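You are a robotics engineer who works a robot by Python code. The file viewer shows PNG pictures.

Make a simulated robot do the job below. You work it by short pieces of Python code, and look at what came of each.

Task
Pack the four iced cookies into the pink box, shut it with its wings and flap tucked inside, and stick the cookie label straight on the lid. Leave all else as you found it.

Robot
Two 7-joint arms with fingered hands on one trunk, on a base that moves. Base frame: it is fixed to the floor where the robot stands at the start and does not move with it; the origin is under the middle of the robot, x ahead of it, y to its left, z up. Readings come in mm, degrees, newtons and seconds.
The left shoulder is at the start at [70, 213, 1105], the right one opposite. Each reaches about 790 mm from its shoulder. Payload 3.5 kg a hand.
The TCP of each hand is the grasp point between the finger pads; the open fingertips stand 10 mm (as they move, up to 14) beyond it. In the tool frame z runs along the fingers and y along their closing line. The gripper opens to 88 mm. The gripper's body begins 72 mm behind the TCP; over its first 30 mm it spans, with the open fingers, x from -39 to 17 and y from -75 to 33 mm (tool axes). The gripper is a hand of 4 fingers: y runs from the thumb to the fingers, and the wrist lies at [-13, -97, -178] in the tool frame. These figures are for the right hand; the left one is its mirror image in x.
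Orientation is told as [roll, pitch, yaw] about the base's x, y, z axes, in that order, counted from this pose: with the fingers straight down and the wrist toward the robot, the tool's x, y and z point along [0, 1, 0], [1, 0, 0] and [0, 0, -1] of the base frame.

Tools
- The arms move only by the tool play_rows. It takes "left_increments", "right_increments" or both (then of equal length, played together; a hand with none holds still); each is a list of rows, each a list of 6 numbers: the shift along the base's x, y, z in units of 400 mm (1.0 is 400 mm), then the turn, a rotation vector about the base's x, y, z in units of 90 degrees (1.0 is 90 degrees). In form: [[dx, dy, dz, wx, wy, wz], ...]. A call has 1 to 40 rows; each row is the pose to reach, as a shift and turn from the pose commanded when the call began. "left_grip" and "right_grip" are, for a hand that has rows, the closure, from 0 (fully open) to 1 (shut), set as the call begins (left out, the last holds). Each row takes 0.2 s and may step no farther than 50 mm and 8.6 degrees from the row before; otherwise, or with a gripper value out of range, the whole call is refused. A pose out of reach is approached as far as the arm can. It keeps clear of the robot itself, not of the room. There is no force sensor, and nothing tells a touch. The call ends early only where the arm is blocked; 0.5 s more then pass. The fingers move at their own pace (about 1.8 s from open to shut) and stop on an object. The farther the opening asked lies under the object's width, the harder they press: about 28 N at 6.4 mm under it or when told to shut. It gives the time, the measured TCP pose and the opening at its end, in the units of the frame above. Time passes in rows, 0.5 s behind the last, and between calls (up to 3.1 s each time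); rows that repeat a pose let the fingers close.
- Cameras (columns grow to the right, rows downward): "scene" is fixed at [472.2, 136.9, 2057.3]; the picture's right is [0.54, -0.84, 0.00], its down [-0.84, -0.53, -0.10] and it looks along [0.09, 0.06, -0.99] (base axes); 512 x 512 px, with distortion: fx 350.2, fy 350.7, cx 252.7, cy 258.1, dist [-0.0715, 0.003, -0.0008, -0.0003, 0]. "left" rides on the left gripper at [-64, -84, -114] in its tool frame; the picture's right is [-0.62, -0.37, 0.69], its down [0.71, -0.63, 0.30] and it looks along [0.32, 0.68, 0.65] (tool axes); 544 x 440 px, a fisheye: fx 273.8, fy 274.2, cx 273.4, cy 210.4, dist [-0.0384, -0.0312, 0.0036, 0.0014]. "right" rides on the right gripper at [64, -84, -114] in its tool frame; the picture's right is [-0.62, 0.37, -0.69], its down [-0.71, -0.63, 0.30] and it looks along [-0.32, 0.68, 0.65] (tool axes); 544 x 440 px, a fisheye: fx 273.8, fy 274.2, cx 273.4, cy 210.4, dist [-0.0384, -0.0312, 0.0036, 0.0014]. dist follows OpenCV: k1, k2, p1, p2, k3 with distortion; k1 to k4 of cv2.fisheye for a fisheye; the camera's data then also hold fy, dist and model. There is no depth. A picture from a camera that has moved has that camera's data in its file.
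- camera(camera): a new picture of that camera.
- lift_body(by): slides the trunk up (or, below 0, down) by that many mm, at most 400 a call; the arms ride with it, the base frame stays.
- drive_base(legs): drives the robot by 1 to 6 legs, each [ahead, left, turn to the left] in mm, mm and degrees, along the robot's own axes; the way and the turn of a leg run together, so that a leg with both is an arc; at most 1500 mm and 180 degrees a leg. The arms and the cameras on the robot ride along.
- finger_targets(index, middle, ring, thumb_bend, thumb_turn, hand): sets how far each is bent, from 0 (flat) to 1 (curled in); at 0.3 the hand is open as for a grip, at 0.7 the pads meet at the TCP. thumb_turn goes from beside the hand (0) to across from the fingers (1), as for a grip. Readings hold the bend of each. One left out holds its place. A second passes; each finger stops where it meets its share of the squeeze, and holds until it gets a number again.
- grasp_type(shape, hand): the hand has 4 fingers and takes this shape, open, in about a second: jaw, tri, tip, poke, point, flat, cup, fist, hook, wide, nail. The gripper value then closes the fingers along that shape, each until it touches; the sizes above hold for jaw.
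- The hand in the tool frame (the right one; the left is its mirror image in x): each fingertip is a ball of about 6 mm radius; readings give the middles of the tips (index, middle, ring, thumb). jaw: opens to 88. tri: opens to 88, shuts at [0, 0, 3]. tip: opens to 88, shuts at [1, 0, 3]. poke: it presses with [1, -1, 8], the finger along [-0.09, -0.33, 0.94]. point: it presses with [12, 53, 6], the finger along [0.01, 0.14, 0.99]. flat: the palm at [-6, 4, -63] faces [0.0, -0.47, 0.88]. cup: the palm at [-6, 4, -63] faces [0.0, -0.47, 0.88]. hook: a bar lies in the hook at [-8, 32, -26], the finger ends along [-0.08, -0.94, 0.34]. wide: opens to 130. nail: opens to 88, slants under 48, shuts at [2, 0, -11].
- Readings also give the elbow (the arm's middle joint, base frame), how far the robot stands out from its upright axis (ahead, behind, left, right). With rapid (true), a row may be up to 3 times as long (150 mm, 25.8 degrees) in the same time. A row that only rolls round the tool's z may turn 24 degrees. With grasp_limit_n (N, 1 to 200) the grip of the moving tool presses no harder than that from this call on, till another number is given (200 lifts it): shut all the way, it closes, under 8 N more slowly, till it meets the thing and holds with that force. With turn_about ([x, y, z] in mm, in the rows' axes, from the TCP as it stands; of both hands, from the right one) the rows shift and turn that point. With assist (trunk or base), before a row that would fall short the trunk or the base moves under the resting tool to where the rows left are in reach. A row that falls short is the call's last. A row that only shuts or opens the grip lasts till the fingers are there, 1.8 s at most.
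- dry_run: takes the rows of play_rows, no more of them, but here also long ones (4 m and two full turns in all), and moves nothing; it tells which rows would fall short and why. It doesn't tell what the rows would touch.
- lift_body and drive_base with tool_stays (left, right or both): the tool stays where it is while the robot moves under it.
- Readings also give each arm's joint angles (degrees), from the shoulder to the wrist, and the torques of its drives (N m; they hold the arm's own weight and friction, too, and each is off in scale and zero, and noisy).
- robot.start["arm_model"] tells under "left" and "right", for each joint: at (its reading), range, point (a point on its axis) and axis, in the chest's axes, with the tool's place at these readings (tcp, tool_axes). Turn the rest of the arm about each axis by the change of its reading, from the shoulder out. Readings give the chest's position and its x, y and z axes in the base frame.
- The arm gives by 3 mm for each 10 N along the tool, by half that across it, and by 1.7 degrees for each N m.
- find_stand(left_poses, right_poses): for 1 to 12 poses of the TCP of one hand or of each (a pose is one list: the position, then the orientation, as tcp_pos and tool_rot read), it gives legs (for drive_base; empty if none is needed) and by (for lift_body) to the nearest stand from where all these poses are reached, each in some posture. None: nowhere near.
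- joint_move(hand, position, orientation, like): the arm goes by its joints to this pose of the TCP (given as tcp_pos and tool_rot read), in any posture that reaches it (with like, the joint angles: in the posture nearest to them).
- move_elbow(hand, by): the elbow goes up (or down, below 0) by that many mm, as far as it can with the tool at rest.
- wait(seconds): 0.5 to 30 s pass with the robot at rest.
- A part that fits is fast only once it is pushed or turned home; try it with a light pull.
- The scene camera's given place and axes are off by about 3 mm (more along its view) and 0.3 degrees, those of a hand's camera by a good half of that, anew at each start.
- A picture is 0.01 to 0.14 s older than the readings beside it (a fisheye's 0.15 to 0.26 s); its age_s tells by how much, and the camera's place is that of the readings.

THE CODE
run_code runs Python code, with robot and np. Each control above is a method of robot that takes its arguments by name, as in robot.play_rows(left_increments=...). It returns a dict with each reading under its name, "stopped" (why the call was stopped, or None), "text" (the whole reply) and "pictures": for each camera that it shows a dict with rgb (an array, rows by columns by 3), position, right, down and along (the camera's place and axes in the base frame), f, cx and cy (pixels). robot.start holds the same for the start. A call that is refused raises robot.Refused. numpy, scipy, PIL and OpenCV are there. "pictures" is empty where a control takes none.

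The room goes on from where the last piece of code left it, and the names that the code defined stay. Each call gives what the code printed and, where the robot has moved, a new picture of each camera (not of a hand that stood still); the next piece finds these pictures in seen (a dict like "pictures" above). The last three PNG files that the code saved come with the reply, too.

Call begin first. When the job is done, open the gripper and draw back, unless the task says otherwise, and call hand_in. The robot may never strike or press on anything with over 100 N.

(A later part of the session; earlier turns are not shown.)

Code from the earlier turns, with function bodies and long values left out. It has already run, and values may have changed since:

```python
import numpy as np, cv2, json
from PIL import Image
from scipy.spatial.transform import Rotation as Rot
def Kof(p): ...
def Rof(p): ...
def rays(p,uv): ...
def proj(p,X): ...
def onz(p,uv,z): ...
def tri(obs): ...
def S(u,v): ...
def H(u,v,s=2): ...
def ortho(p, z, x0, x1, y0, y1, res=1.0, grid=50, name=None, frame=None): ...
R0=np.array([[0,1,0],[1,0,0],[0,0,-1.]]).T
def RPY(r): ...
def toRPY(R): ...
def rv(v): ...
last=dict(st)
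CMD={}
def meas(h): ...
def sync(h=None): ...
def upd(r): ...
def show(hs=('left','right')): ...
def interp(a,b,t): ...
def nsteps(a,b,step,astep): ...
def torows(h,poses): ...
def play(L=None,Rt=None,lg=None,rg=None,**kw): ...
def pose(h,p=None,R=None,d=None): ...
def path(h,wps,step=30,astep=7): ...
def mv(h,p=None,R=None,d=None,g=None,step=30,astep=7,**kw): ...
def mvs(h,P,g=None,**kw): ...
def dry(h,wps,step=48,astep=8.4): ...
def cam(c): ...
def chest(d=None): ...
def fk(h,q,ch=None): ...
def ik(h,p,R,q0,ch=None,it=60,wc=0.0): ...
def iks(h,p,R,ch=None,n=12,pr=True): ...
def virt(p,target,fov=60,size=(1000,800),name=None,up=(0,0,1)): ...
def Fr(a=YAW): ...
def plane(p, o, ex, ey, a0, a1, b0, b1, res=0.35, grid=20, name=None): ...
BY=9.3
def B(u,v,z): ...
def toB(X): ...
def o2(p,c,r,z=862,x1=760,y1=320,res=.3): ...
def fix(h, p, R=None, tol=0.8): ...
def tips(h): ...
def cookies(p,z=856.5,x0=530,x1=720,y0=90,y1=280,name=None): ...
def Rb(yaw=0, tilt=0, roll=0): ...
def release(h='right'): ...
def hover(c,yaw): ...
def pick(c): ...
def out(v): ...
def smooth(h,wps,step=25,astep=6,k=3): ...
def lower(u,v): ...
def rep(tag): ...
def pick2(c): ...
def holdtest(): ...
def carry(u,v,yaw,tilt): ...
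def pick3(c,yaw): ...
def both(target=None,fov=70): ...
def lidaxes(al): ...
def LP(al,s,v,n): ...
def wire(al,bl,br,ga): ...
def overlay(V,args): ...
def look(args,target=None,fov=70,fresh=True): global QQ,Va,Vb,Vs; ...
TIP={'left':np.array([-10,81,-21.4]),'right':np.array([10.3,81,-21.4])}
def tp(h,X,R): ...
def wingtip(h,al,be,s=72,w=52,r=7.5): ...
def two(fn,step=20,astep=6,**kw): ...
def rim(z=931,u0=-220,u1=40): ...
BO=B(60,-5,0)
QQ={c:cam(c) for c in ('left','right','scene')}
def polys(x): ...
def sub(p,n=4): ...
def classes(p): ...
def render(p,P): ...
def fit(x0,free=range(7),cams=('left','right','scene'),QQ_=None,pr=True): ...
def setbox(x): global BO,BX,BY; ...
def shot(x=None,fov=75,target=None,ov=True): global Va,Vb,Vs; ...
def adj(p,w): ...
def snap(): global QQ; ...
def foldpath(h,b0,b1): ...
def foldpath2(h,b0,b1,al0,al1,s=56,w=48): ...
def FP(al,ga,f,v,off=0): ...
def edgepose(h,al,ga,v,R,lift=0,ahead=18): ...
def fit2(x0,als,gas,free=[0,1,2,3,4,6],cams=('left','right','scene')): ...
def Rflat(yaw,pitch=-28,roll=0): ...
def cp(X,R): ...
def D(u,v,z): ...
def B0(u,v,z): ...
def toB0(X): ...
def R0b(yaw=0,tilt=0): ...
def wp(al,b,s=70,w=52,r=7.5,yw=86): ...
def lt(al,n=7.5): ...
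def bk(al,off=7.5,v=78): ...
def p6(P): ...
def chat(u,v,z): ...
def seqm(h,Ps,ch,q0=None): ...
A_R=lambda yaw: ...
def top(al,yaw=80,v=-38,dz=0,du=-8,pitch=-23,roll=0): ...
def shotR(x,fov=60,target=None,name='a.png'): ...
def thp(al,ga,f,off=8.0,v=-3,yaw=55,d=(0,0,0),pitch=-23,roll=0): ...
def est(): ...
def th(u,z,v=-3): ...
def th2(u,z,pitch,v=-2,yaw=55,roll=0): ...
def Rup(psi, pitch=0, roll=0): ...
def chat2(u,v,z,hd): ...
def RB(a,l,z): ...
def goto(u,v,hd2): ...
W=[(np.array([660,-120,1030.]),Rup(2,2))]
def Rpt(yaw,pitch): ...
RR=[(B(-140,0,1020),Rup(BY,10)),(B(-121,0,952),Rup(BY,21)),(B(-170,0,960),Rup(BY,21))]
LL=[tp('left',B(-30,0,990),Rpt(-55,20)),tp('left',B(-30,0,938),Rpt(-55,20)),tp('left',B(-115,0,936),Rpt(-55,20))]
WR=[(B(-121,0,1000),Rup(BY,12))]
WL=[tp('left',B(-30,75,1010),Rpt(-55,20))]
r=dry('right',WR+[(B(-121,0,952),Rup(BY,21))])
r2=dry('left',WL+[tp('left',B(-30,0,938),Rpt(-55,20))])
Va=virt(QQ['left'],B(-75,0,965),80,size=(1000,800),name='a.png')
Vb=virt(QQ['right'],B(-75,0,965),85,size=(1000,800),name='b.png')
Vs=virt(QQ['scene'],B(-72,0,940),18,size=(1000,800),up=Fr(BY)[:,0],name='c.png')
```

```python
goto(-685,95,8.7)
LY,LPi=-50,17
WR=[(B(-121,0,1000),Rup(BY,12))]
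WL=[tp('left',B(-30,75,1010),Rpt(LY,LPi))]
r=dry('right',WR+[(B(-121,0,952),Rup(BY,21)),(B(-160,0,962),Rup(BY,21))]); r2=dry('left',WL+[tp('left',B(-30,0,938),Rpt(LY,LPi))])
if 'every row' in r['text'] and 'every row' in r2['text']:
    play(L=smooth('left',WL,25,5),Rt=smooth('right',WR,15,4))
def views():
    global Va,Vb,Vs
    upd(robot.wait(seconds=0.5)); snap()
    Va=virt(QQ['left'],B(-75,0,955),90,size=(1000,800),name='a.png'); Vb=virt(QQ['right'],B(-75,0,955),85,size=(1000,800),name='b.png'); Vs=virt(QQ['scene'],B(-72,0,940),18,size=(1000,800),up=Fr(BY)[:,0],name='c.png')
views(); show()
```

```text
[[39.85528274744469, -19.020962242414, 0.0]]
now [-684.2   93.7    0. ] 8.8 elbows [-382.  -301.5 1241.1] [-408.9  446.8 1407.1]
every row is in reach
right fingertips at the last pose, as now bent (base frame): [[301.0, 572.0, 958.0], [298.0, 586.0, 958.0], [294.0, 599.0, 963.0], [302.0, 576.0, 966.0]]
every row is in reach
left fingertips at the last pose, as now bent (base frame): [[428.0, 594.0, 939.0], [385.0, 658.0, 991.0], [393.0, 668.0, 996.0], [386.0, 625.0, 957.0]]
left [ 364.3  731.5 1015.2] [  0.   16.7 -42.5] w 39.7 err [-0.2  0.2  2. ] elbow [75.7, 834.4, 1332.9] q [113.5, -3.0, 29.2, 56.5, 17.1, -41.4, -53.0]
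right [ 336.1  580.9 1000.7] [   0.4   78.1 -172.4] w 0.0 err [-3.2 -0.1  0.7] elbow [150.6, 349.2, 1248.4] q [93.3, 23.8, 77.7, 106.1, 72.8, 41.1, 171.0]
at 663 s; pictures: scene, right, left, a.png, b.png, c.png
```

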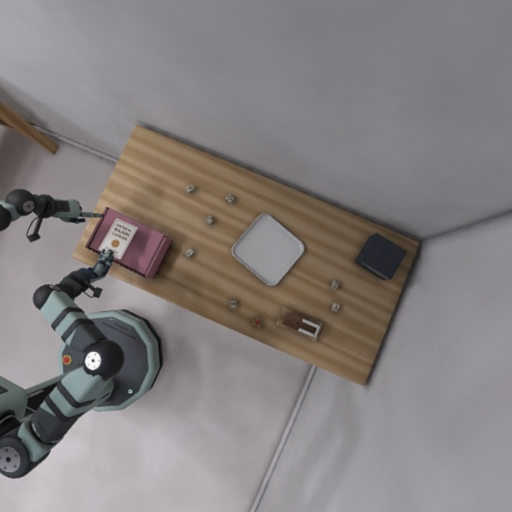

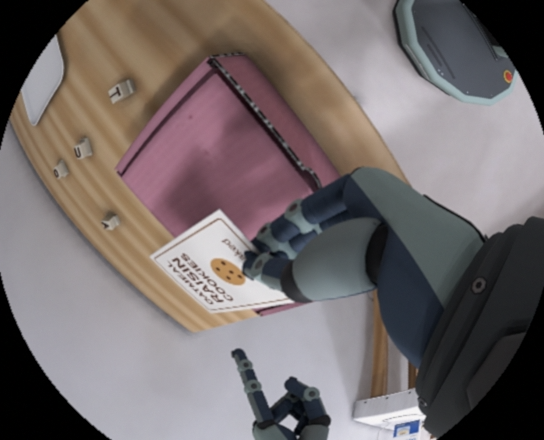

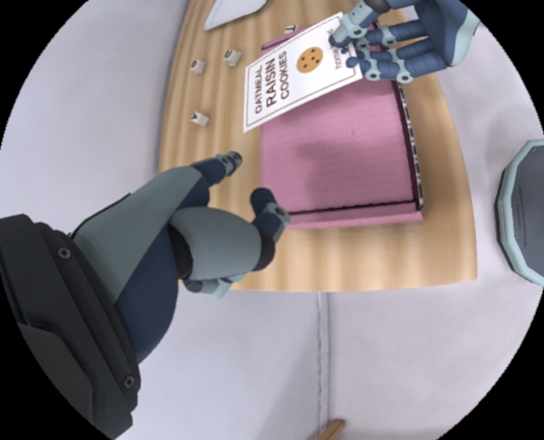

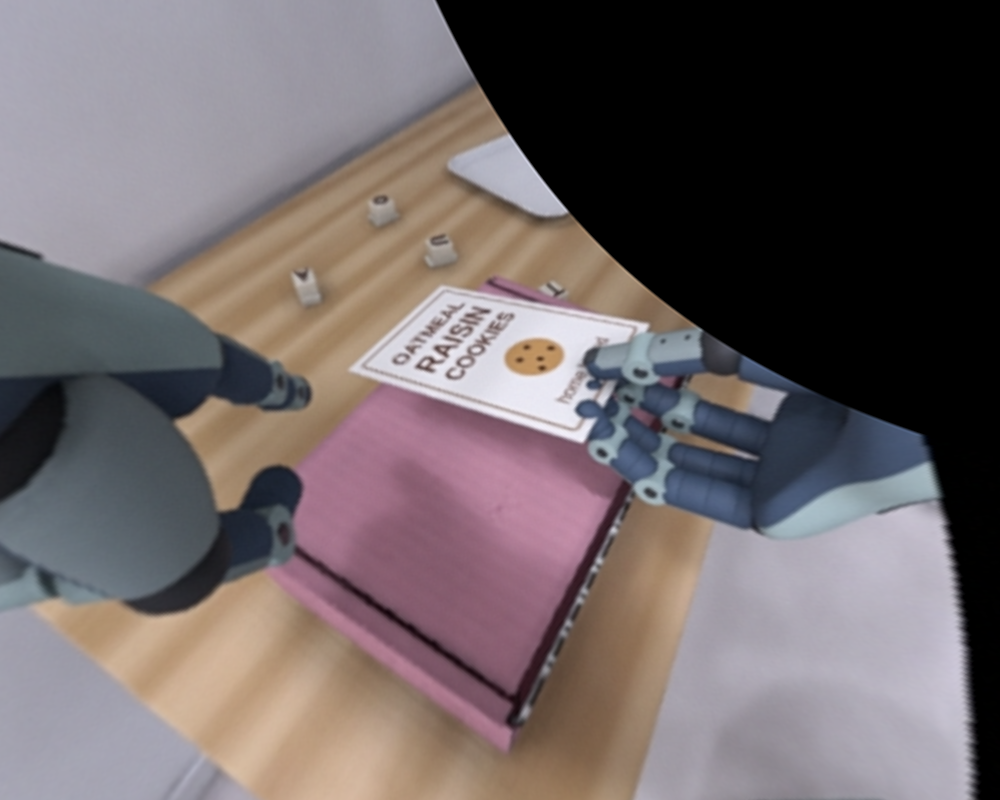

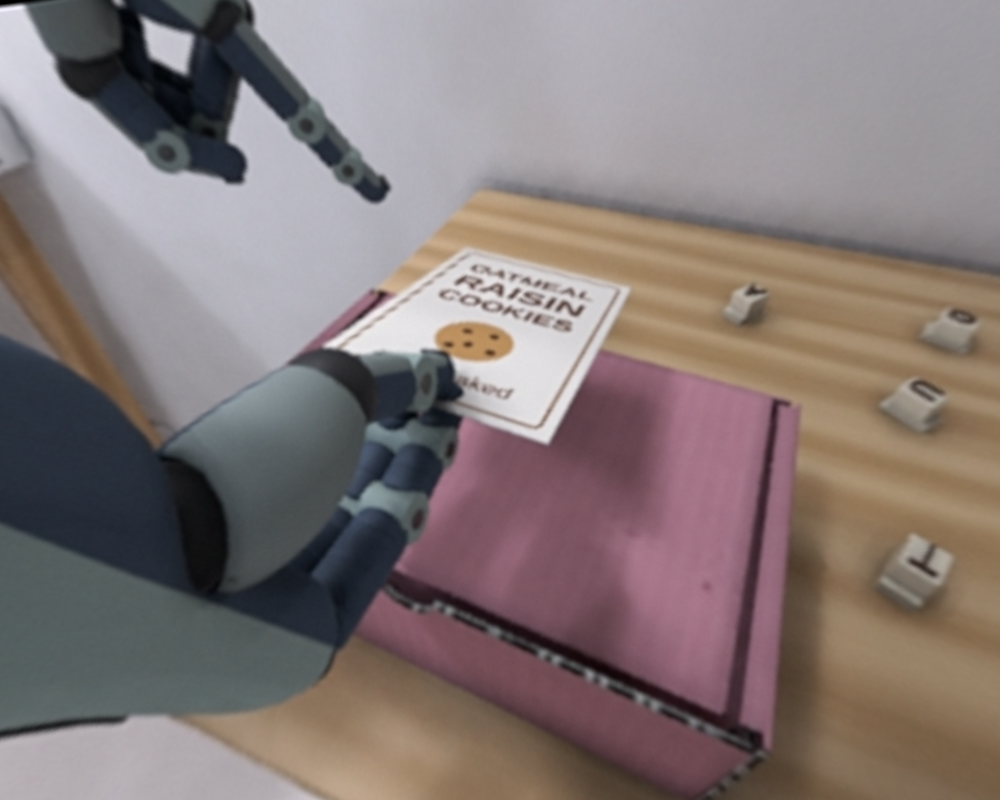

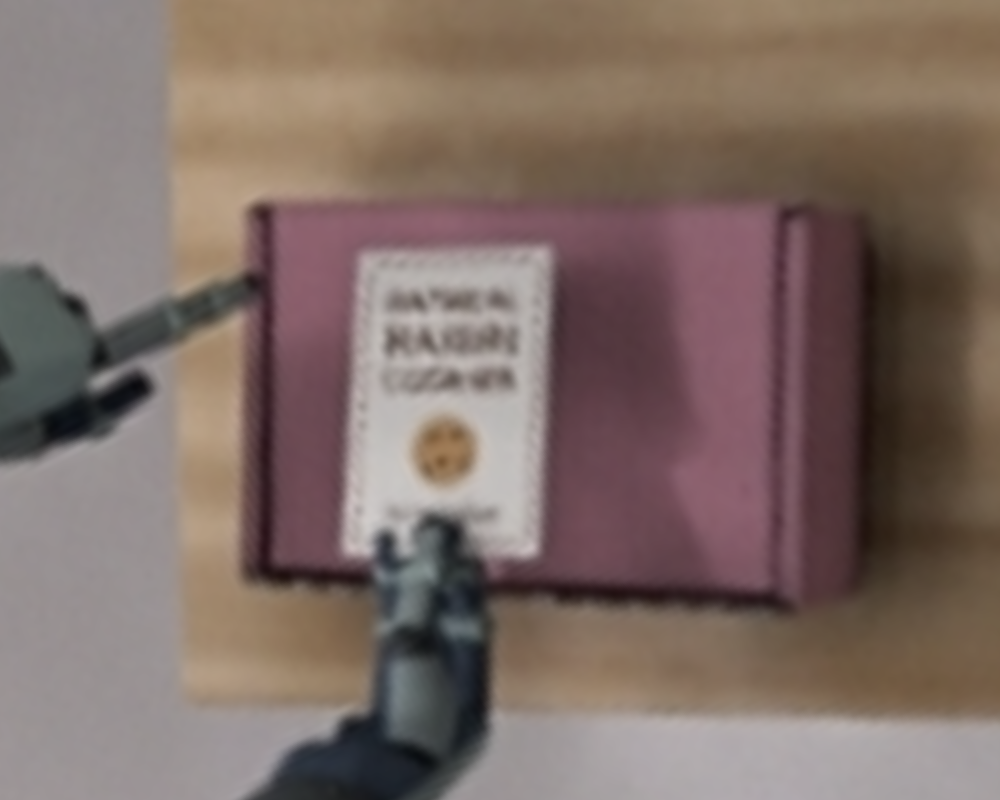

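```python
from scipy.optimize import least_squares
obs={'FL':[(Va,(349,370)),(Vb,(465,248))],'FR':[(Va,(441,286)),(Vb,(630,286))],'NR':[(Va,(650,325)),(Vb,(549,444))],'NL':[(Va,(585,443)),(Vs,(342,556))]}
for k,o in obs.items():
    r=tri(o); print(k,toB(r[0]),r[1])
LC={'FL':(57,38,0),'FR':(57,-38,0),'NR':(-57,-38,0),'NL':(-57,38,0)}
def labfit(obs,x0=(-70,0,1000,0,0,0),pr=True):
    def res(z):
        R=Rot.from_euler('xyz',z[3:],degrees=True).as_matrix(); e=[]
        for k,o in obs.items():
            X=B(*(z[:3]+R@np.array(LC[k])))
            for V,uv in o: e+=list((proj(V,X[None])[0]-uv)*np.linalg.norm(X-V['position'])/V['f'])
        return e
    s=least_squares(res,np.array(x0,float))
    if pr: print('label centre',s.x[:3],'roll,pitch,yaw',s.x[3:],'rms mm %.2f'%np.sqrt(np.mean(s.fun**2)))
    return s.x
labfit({k:[p for p in o if p[0] is not Vs] for k,o in obs.items()})
labfit({k:[p for p in o if p[0] is Va] for k,o in obs.items()})
labfit({k:[p for p in o if p[0] is Vb] for k,o in obs.items()})
def topv(p,z=931,res=0.4,ur=(-170,25),vr=(-135,135)):
    us=np.arange(ur[1],ur[0],-res); vs=np.arange(vr[1],vr[0],-res); Vv,U=np.meshgrid(vs,us)
    X=BO+np.stack([U,Vv,np.full_like(U,z)],-1).reshape(-1,3)@Fr(BY).T
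    uv=proj(p,X).astype(np.float32); im=cv2.remap(p['rgb'],uv[:,0].reshape(U.shape),uv[:,1].reshape(U.shape),cv2.INTER_CUBIC)
    for v in (-104.5,0,104.5):
        c=int(round((vr[1]-v)/res)); im[::6,c]=(0,255,0)
    for u in (0,-72,-144):
        c=int(round((ur[1]-u)/res)); im[c,::6]=(0,255,0)
    return im
Image.fromarray(np.hstack([topv(QQ['left']),topv(QQ['right'])])).save('a.png'); Image.fromarray(topv(QQ['scene'])).save('b.png')
```

```text
FL [-20.1  41.1 984.7] [0.2 0.2]
FR [-18.5 -33.3 982.7] [0.2 0.2]
NR [-129.6  -37.  1002. ] [0.6 0.6]
NL [-130.2   37.  1002.6] [1.5 1.5]
label centre [-74.9   2.2 993.4] roll,pitch,yaw [ 1.9 10.2  1.7] rms mm 0.54
label centre [-74.5   0.9 991.9] roll,pitch,yaw [2.5 9.5 2. ] rms mm 0.10
label centre [-71.3   3.4 990.6] roll,pitch,yaw [1.4 9.6 1.9] rms mm 0.00
at 663 s; pictures: a.png, b.png
```

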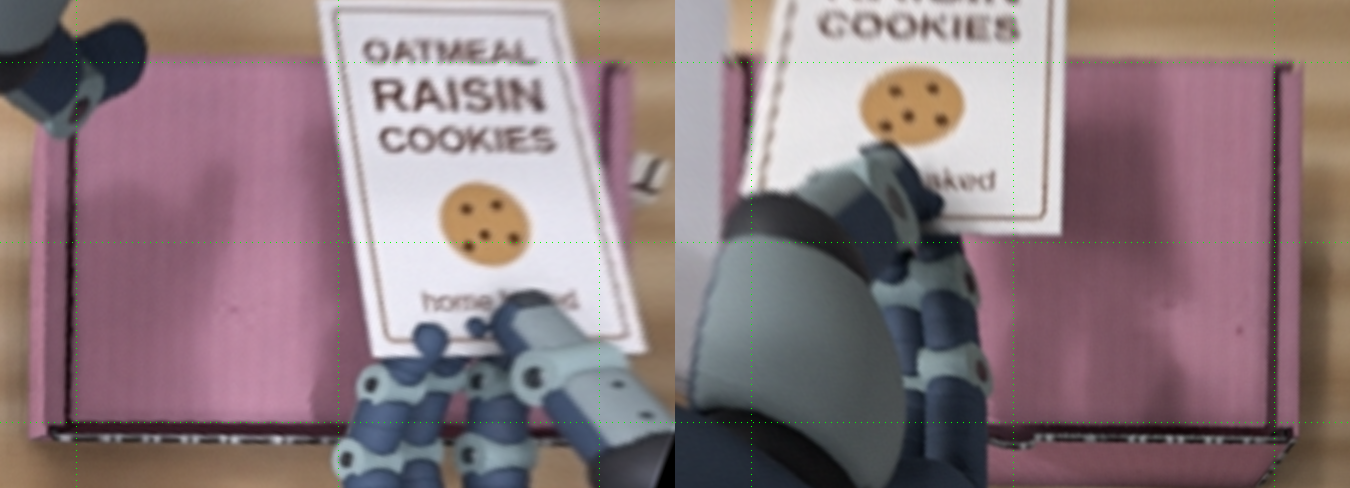

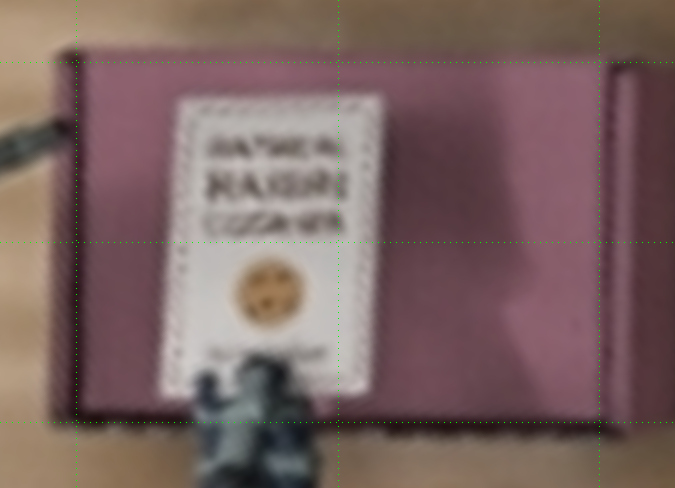

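```python
z=np.array([-74.5,1.8,992.5,2.0,9.9,1.9])
RL=Fr(BY)@Rot.from_euler('xyz',z[3:],degrees=True).as_matrix(); PL=B(*z[:3])
ph,Rh=meas('right'); relR=Rh.T@RL; relP=Rh.T@(PL-ph); print(relP, Rot.from_matrix(Rup(0).T@Rup(0)).as_euler('xyz'))
cen=B(-72,0.5,0); x=BX.copy(); x[2]=6.3; x[:2]=(cen+Fr(6.3)@np.array([72,0,0]))[:2]; setbox(x); print(BX)
def handfor(uf,vf,zf,pitch,yaw=0,roll=0):
    RLd=Fr(BY)@Rot.from_euler('xyz',[roll,pitch,yaw],degrees=True).as_matrix(); PLd=B(uf,vf,zf)-RLd@np.array([57,0,0])
    R=RLd@relR.T; return PLd-R@relP,R
upd(robot.move_elbow(hand='right',by=-70)); show(('right',))
w=handfor(-14.5,0,941,15); print(toB(w[0]))
r=dry('right',[w,handfor(-14.5,0,931,15),(B(-165,0,955),Rup(BY,22))])
if 'every row' in r['text']:
    mvs('right',smooth('right',[w],8,2))
    WL=[tp('left',B(-30,62,972),Rpt(LY,LPi))]
    mvs('left',smooth('left',WL,15,4))
views(); show()
```

```text
[-1.9 -2.2 50.3] [0. 0. 0.]
[459.4 595.9   6.3  -1.   87.  105.   90. ]
right [ 336.1  581.  1000.3] [   0.5   78.  -172.2] w 0.0 err [-3.2 -0.   0.3] elbow [145.8, 342.1, 1196.5] q [80.1, 25.2, 95.6, 104.1, 83.5, 48.8, 164.8]
[-118.3    0.1  968.3]
every row is in reach
right fingertips at the last pose, as now bent (base frame): [[296.0, 574.0, 951.0], [293.0, 588.0, 951.0], [290.0, 600.0, 955.0], [297.0, 579.0, 959.0]]
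left [368.6 718.8 977. ] [ -0.2  17.1 -43.9] w 39.7 err [-0.5 -0.5  1.8] elbow [83.3, 820.8, 1299.5] q [108.4, -5.6, 28.1, 51.6, 15.6, -41.4, -53.3]
right [338.7 583.2 969.4] [   8.    72.9 -168. ] w 0.0 err [-3.   0.2  1.1] elbow [155.2, 369.7, 1214.3] q [87.0, 20.2, 83.7, 97.7, 79.2, 40.0, 169.4]
at 668 s; pictures: scene, right, left, a.png, b.png, c.png
```

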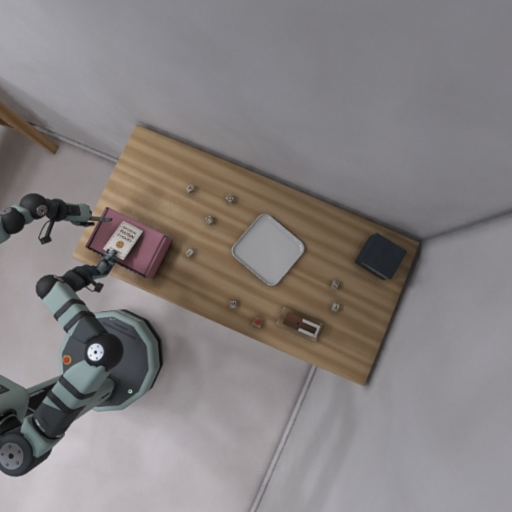

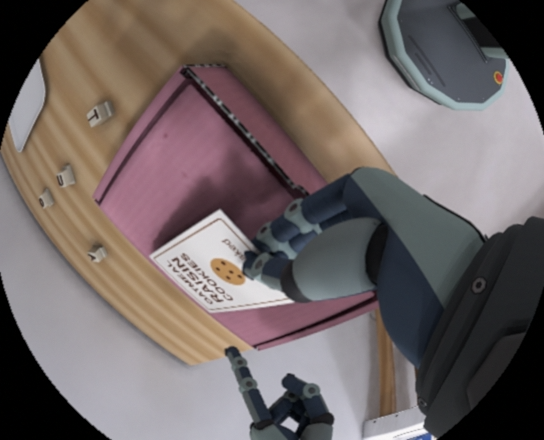

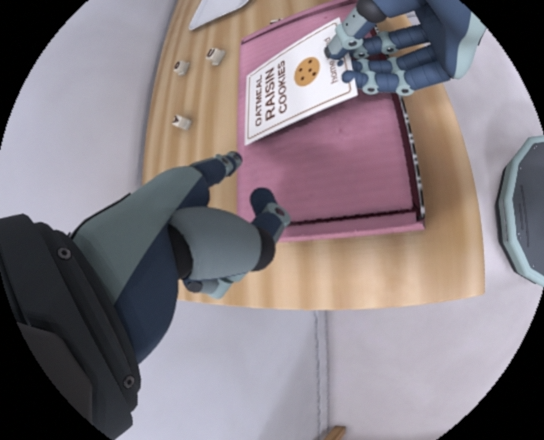

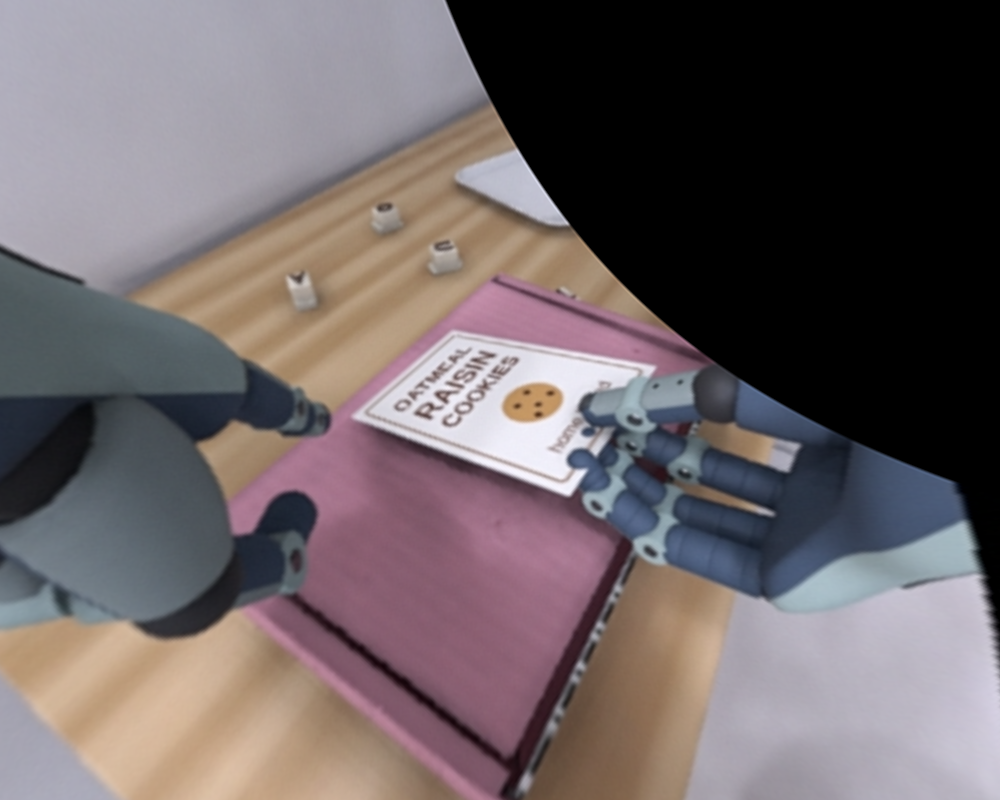

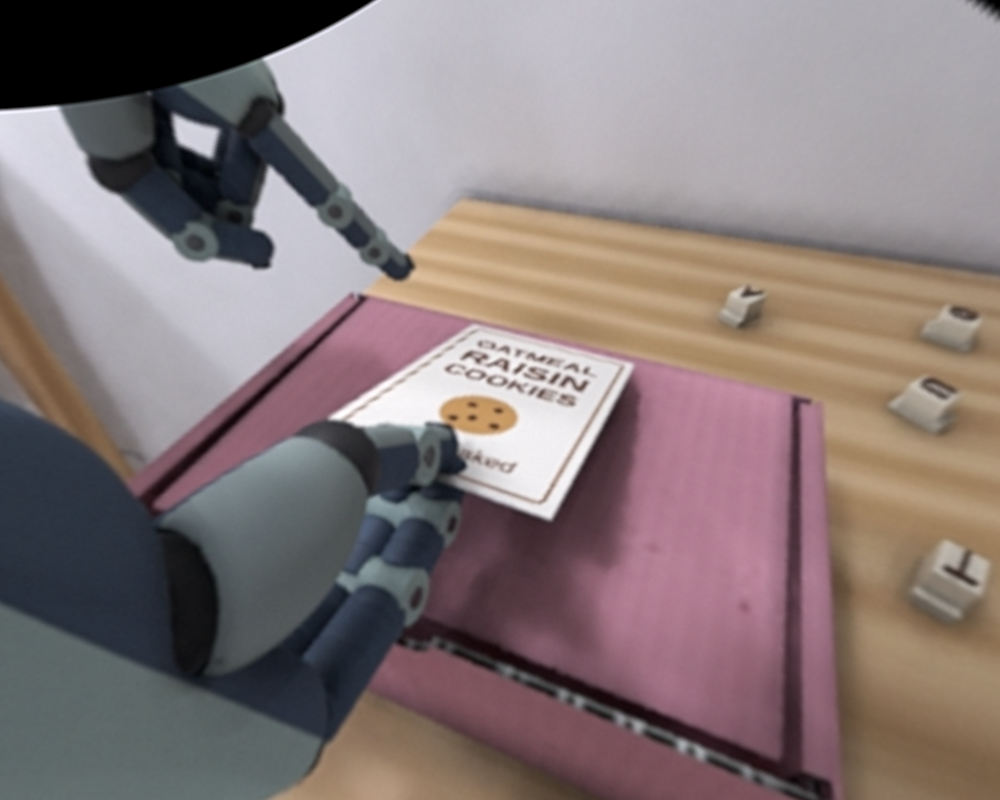

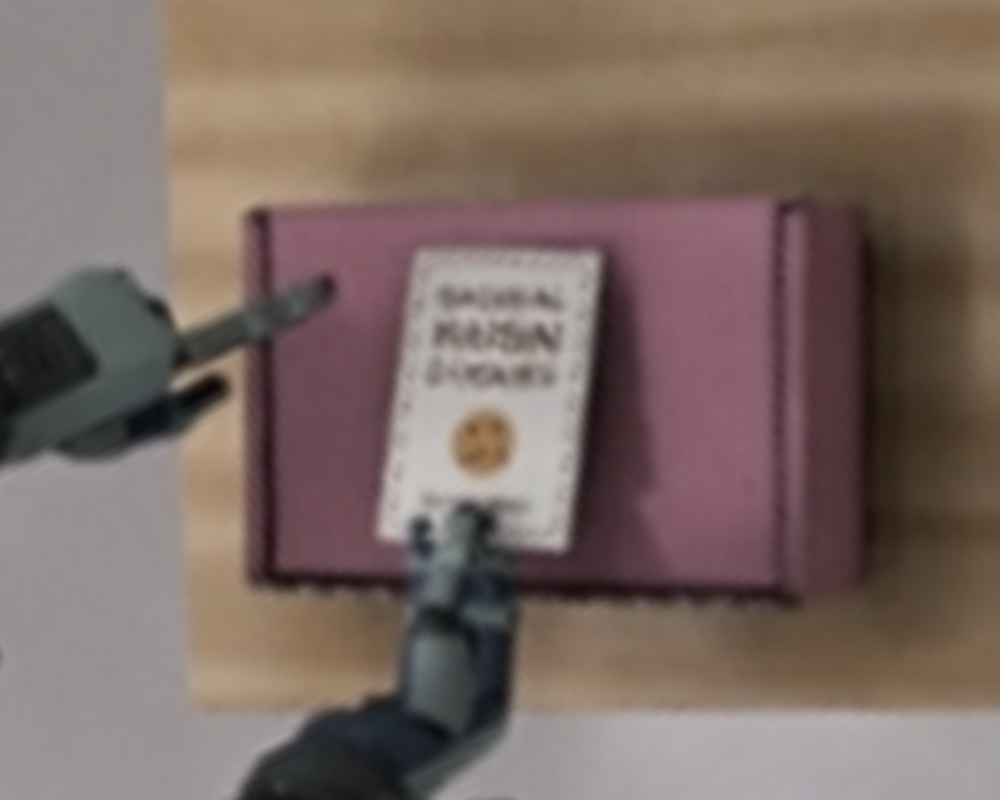

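```python
obs={'FL':[(Va,(351,418)),(Vb,(473,324))],'FR':[(Va,(452,331)),(Vb,(635,363))],'NR':[(Va,(656,367)),(Vb,(551,520))],'NL':[(Va,(572,496))]}
x0=(-70,0,955,0,15,0)
zb=labfit(obs,x0); labfit({k:[p for p in o if p[0] is Va] for k,o in obs.items()},x0); labfit({k:[p for p in o if p[0] is Vb] for k,o in obs.items()},x0)
for k in ('FL','FR','NR'): print(k,toB(tri(obs[k])[0]))
print('index PIP',toB(tri([(Va,(686,471)),(Vb,(415,598))])[0]))
print('hinge R end',toB(tri([(Va,(499,277)),(Vb,(794,397))])[0]))
def onlid(V,uv):
    X=np.array(onz(V,uv,931)).ravel()
    for i in range(3):
        u=toB(X)[0]; X=np.array(onz(V,uv,932.5+u*0.025)).ravel()
    return toB(X)
for nm,V,a,b in (('L left',Va,(298,594),(508,759)),('R right',Vb,(791,402),(782,758)),('R left',Vb,(364,299),(155,505)),('R back',Vb,(364,296),(793,397)),('R front',Vb,(440,626),(782,762)),('L front',Va,(508,759),(618,545))):
    A,Bq=onlid(V,a),onlid(V,b); d=A-Bq; print(nm,A,Bq,'ang %.1f'%((np.degrees(np.arctan2(d[1],d[0]))+45)%90-45))
Image.fromarray(np.hstack([topv(QQ['left']),topv(QQ['right'])])).save('a.png')
```

```text
label centre [-73.4   0.3 958. ] roll,pitch,yaw [-0.1 15.5 -0.9] rms mm 0.53
label centre [-72.4  -1.7 956.2] roll,pitch,yaw [ 0.  14.7 -0.4] rms mm 0.09
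label centre [-71.9   1.2 955.6] roll,pitch,yaw [-0.6 14.9 -1. ] rms mm 0.00
FL [-18.4  36.9 942.7]
FR [-19.6 -38.1 943.5]
NR [-128.6  -36.2  972.9]
index PIP [-153.9   -8.5  954.7]
hinge R end [  -8.8 -101.7  938.4]
L left [-54.  103.9 931.1] [-145.1  103.6  928.9] ang 0.1
R right [  -6.4 -101.9  932.3] [-142.9 -103.5  928.9] ang 0.7
R left [ -6.2 106.  932.3] [-145.5  101.4  928.9] ang 1.9
R back [ -3.8 107.6 932.4] [  -2.8 -102.6  932.4] ang 0.3
R front [-145.7  -10.6  928.9] [-143.8 -103.5  928.9] ang 1.2
L front [-145.1  103.6  928.9] [-144.4   20.6  928.9] ang 0.4
at 668 s; pictures: a.png
```

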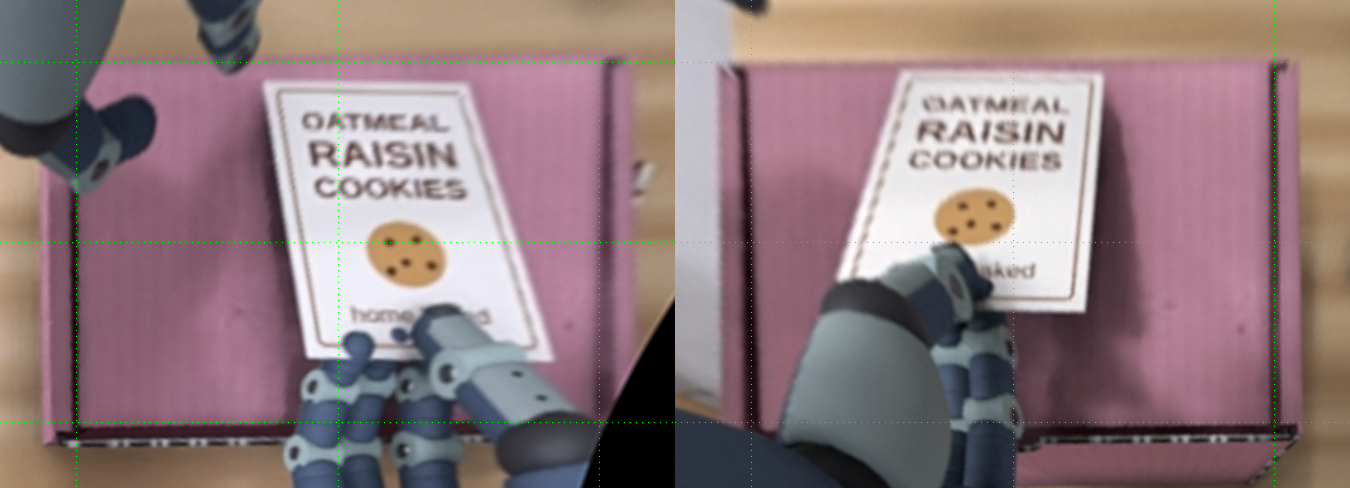

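```python
w=handfor(-12,0.5,941,15,yaw=1.3); w2=handfor(-12,0.5,931,15,yaw=1.3)
mvs('right',[w,w]+[(w[0]+(w2[0]-w[0])*k/6,w[1]) for k in range(1,7)])
views(); show()
Image.fromarray(np.hstack([topv(QQ['left'],933),topv(QQ['right'],933)])).save('c.png')
```

```text
left [368.6 718.8 977.1] [ -0.2  17.1 -43.9] w 39.7 err [-0.5 -0.5  1.9] elbow [85.0, 817.8, 1300.3] q [108.8, -5.6, 28.2, 51.7, 15.7, -41.6, -53.2]
right [342.7 582.3 959.5] [   8.2   72.9 -166.7] w 0.0 err [-1.7  0.8  1.2] elbow [154.1, 362.8, 1221.9] q [89.1, 20.7, 79.2, 97.9, 73.9, 38.3, 167.3]
at 670 s; pictures: scene, right, a.png, b.png, c.png
```

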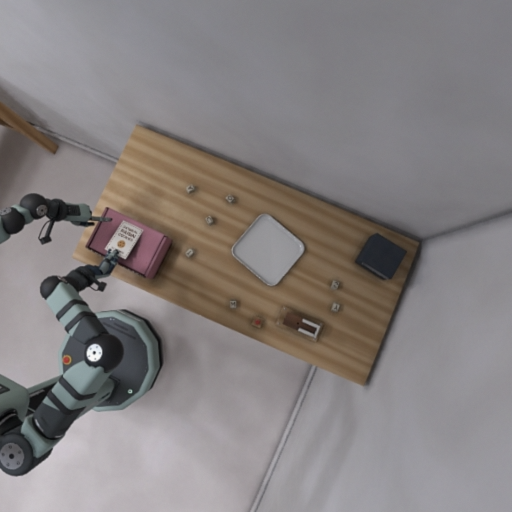

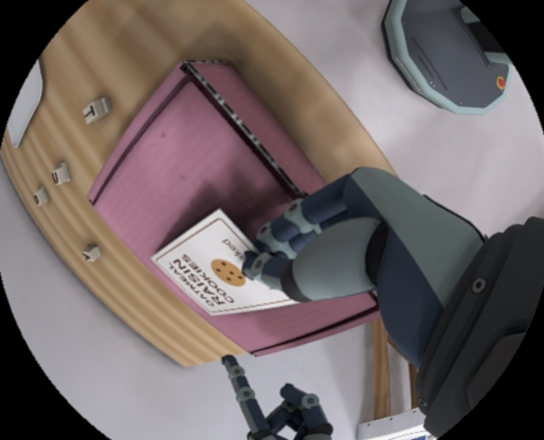

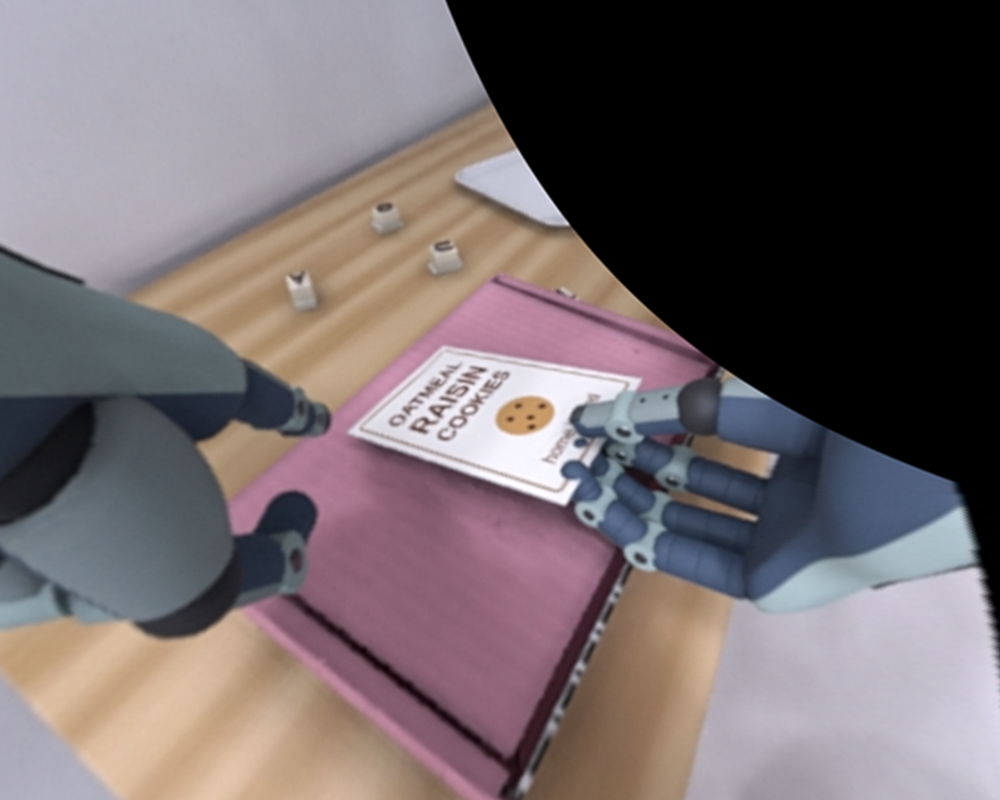

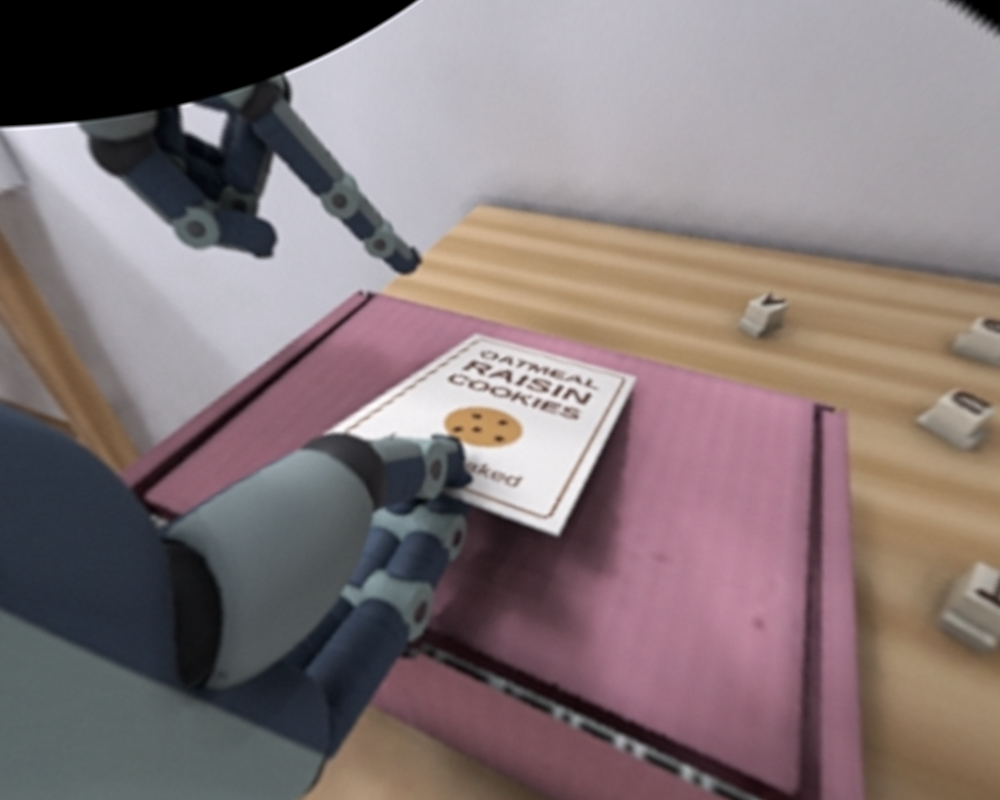

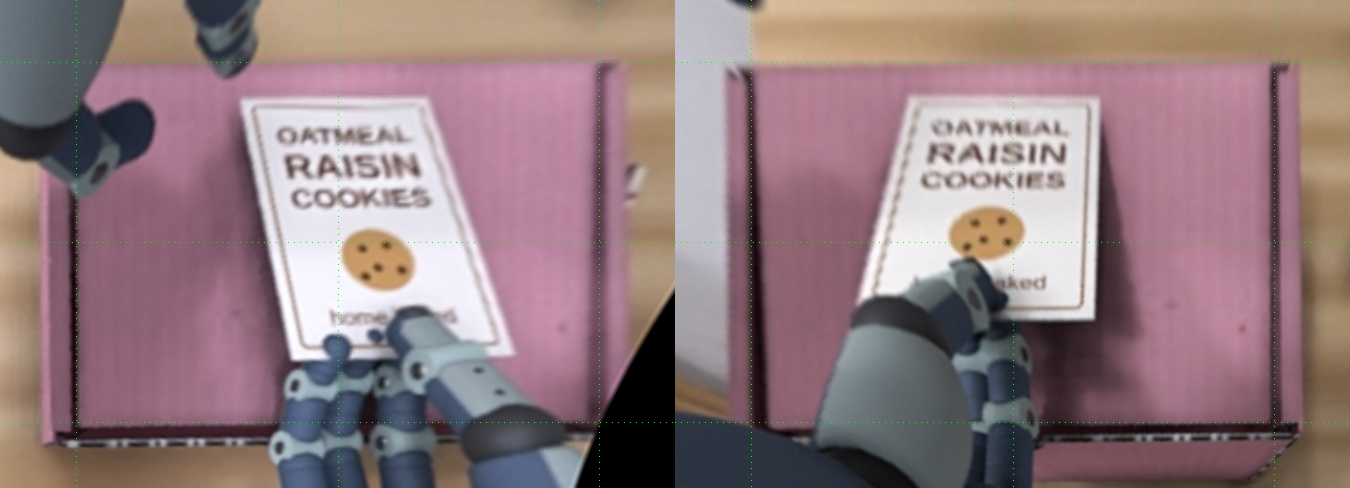

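```python
LY,LPi=-47,28
TIP['left']=np.array(last['left_fingertips'][0])
wl=tp('left',B(-27,4,935),Rpt(LY,LPi)); print([toB(wl[0]+wl[1]@np.array(t)).round() for t in last['left_fingertips']],'cam',toB(wl[0]+wl[1]@np.array([-64,-84,-114.])))
print('right wrist',toB(CMD['right'][0]+CMD['right'][1]@np.array([-13,-97,-178.])),'right body',toB(CMD['right'][0]+CMD['right'][1]@np.array([-39,-75,-100.])))
WL=[tp('left',B(-27,30,975),Rpt(LY,LPi)),tp('left',B(-27,4,956),Rpt(LY,LPi))]
r=dry('left',WL+[wl])
if 'every row' in r['text']: mvs('left',smooth('left',WL,10,3))
views(); show(); print(toB(tips('left')))
```

```text
[array([-27.,   4., 935.]), array([ -57.,   64., 1000.]), array([ -47.,   72., 1006.]), array([-63.,  36., 963.])] cam [-135.9   42.1 1095.7]
right wrist [-257.7   18.  1102.3] right body [-189.3   41.7 1057.6]
left hand would fall short: row 2, 3, 4 (row 2: the arm is stretched; short by 4.0 mm and 1.0 degrees; no clear posture reaches the last pose from here; it does with the base 71.0 mm ahead and -71.0 to the left; it does with the tool turned by [0.0, -28.0, -10.0] degrees about the base axes; with assist the robot looks for a place from which the rows are in reach)
left fingertips at the last pose, as now bent (base frame): [[431.0, 598.0, 937.0], [394.0, 653.0, 1003.0], [403.0, 663.0, 1008.0], [392.0, 625.0, 966.0]]
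left [368.6 718.9 977.1] [ -0.2  17.1 -43.9] w 39.7 err [-0.5 -0.4  1.9] elbow [85.0, 817.8, 1300.3] q [108.8, -5.6, 28.2, 51.7, 15.7, -41.6, -53.2]
right [342.8 582.3 959.5] [   8.2   72.9 -166.7] w 0.0 err [-1.6  0.8  1.2] elbow [154.1, 362.8, 1221.9] q [89.1, 20.7, 79.2, 97.9, 73.9, 38.3, 167.3]
[[ -30.9   61.2  972.4]
 [ -64.6  131.  1024. ]
 [ -54.4  139.4 1030. ]
 [ -68.2   98.2  991.2]]
at 671 s; pictures: scene, a.png, b.png, c.png
```

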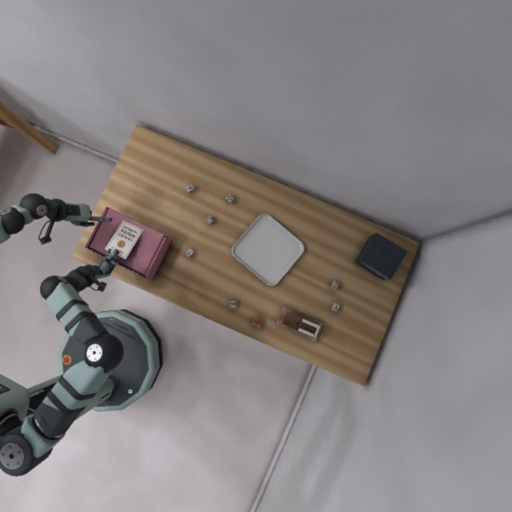

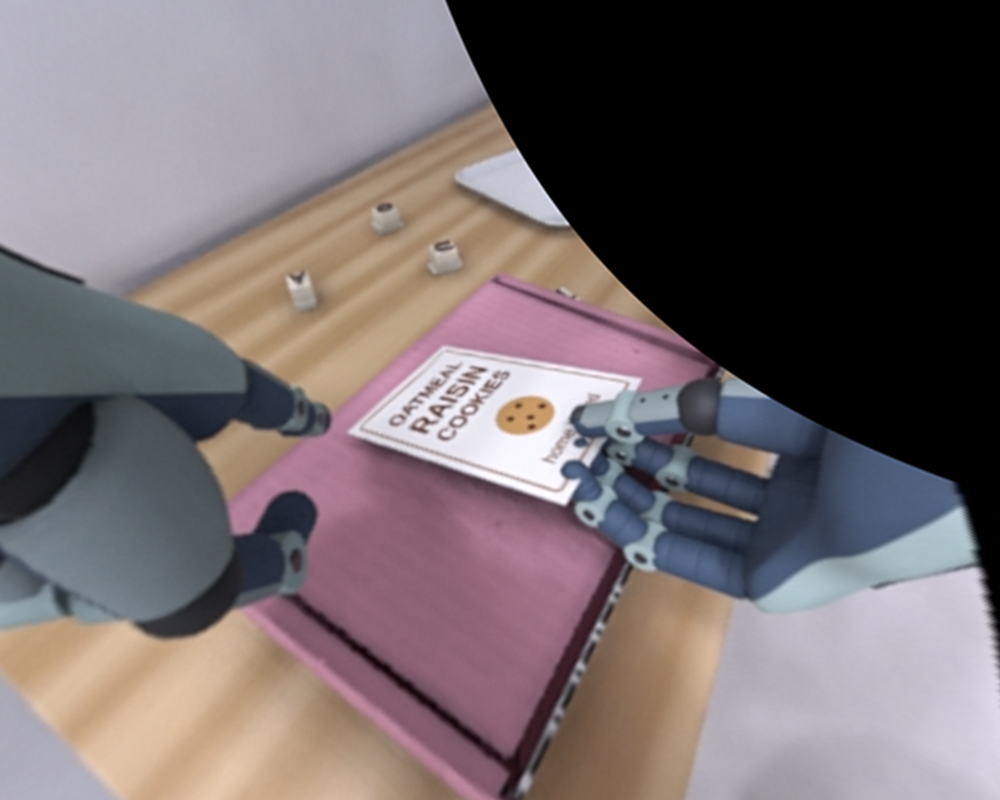

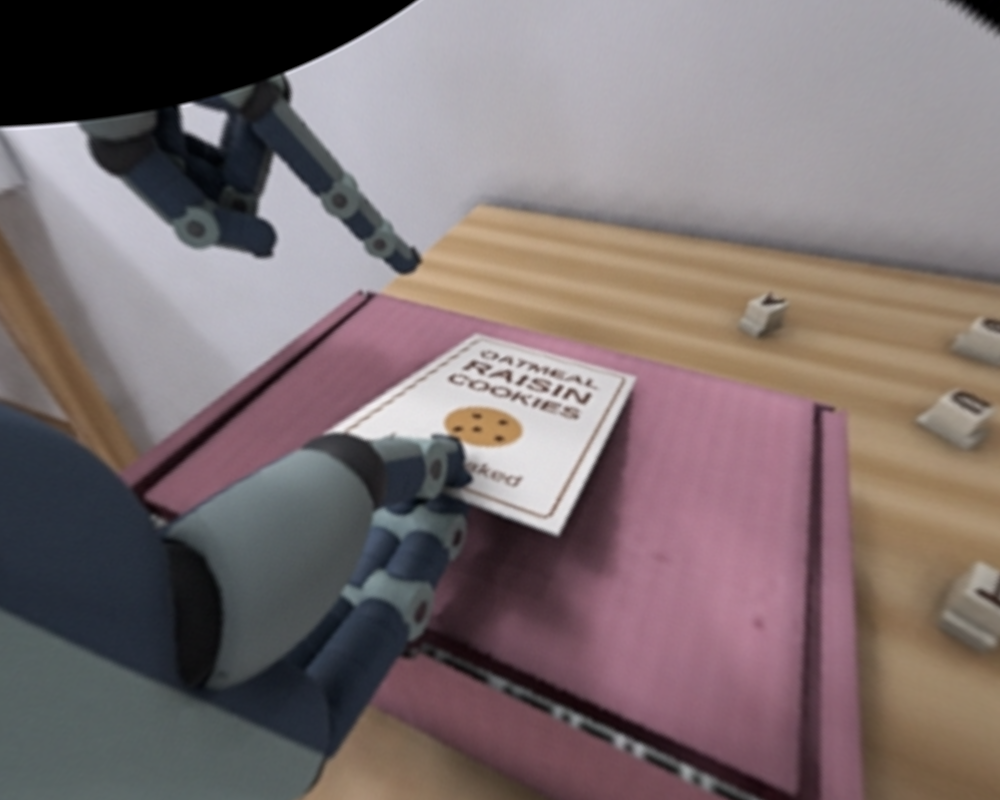

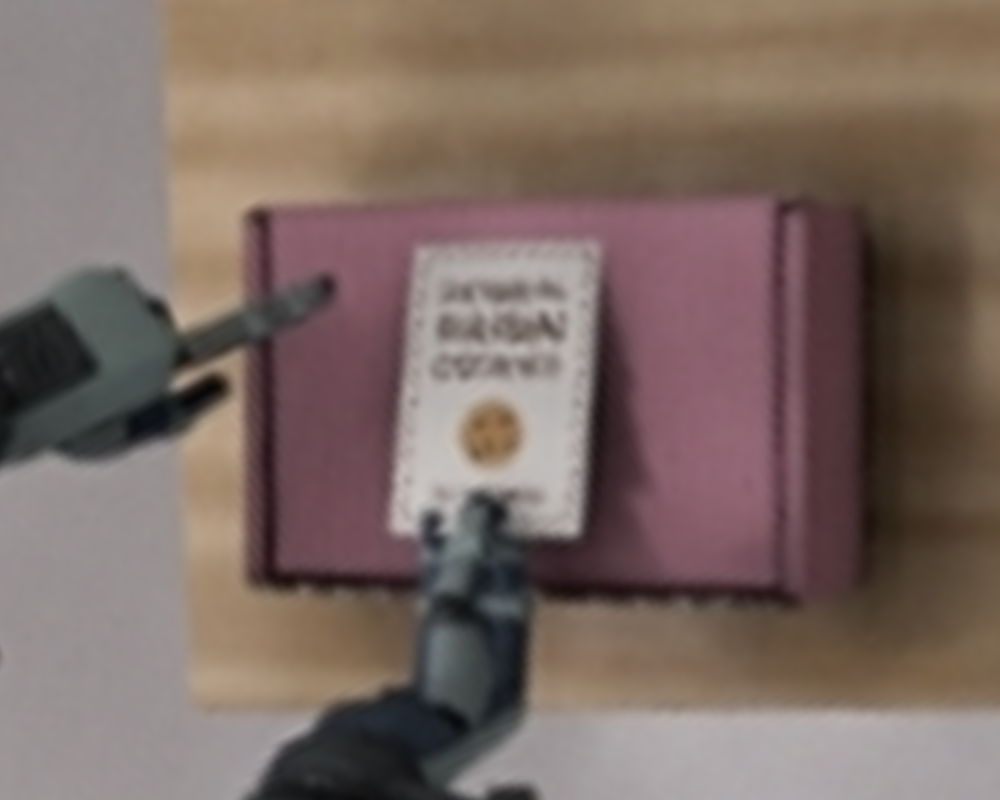

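```python
LY,LPi=-48,19
wl=tp('left',B(-28,12,935),Rpt(LY,LPi)); print([toB(wl[0]+wl[1]@np.array(t)).round() for t in last['left_fingertips']],'cam',toB(wl[0]+wl[1]@np.array([-64,-84,-114.])))
WL=[tp('left',B(-28,30,970),Rpt(LY,LPi)),tp('left',B(-28,12,952),Rpt(LY,LPi))]
r=dry('left',WL+[wl])
if 'every row' in r['text']: mvs('left',smooth('left',WL,10,3))
views(); show(); print(toB(tips('left')))
```

```text
[array([-28.,  12., 935.]), array([-63.,  79., 989.]), array([-53.,  88., 995.]), array([-66.,  47., 956.])] cam [-152.2   69.7 1077.7]
every row is in reach
left fingertips at the last pose, as now bent (base frame): [[429.0, 606.0, 937.0], [386.0, 668.0, 992.0], [395.0, 678.0, 997.0], [387.0, 636.0, 958.0]]
left [374.7 669.4 961. ] [  0.1  18.8 -41.7] w 39.7 err [0.1 1.3 1.4] elbow [87.7, 775.7, 1265.6] q [102.8, -14.9, 26.2, 39.5, 18.2, -45.9, -48.2]
right [342.8 582.  959.4] [   8.1   72.9 -166.7] w 0.0 err [-1.6  0.5  1.1] elbow [154.1, 362.8, 1221.9] q [89.1, 20.7, 79.2, 97.9, 73.9, 38.3, 167.3]
[[ -27.7   13.2  953.7]
 [ -63.2   80.4 1007.7]
 [ -53.2   89.  1013.7]
 [ -66.1   48.3  974.1]]
at 674 s; pictures: scene, left, a.png, b.png, c.png
```

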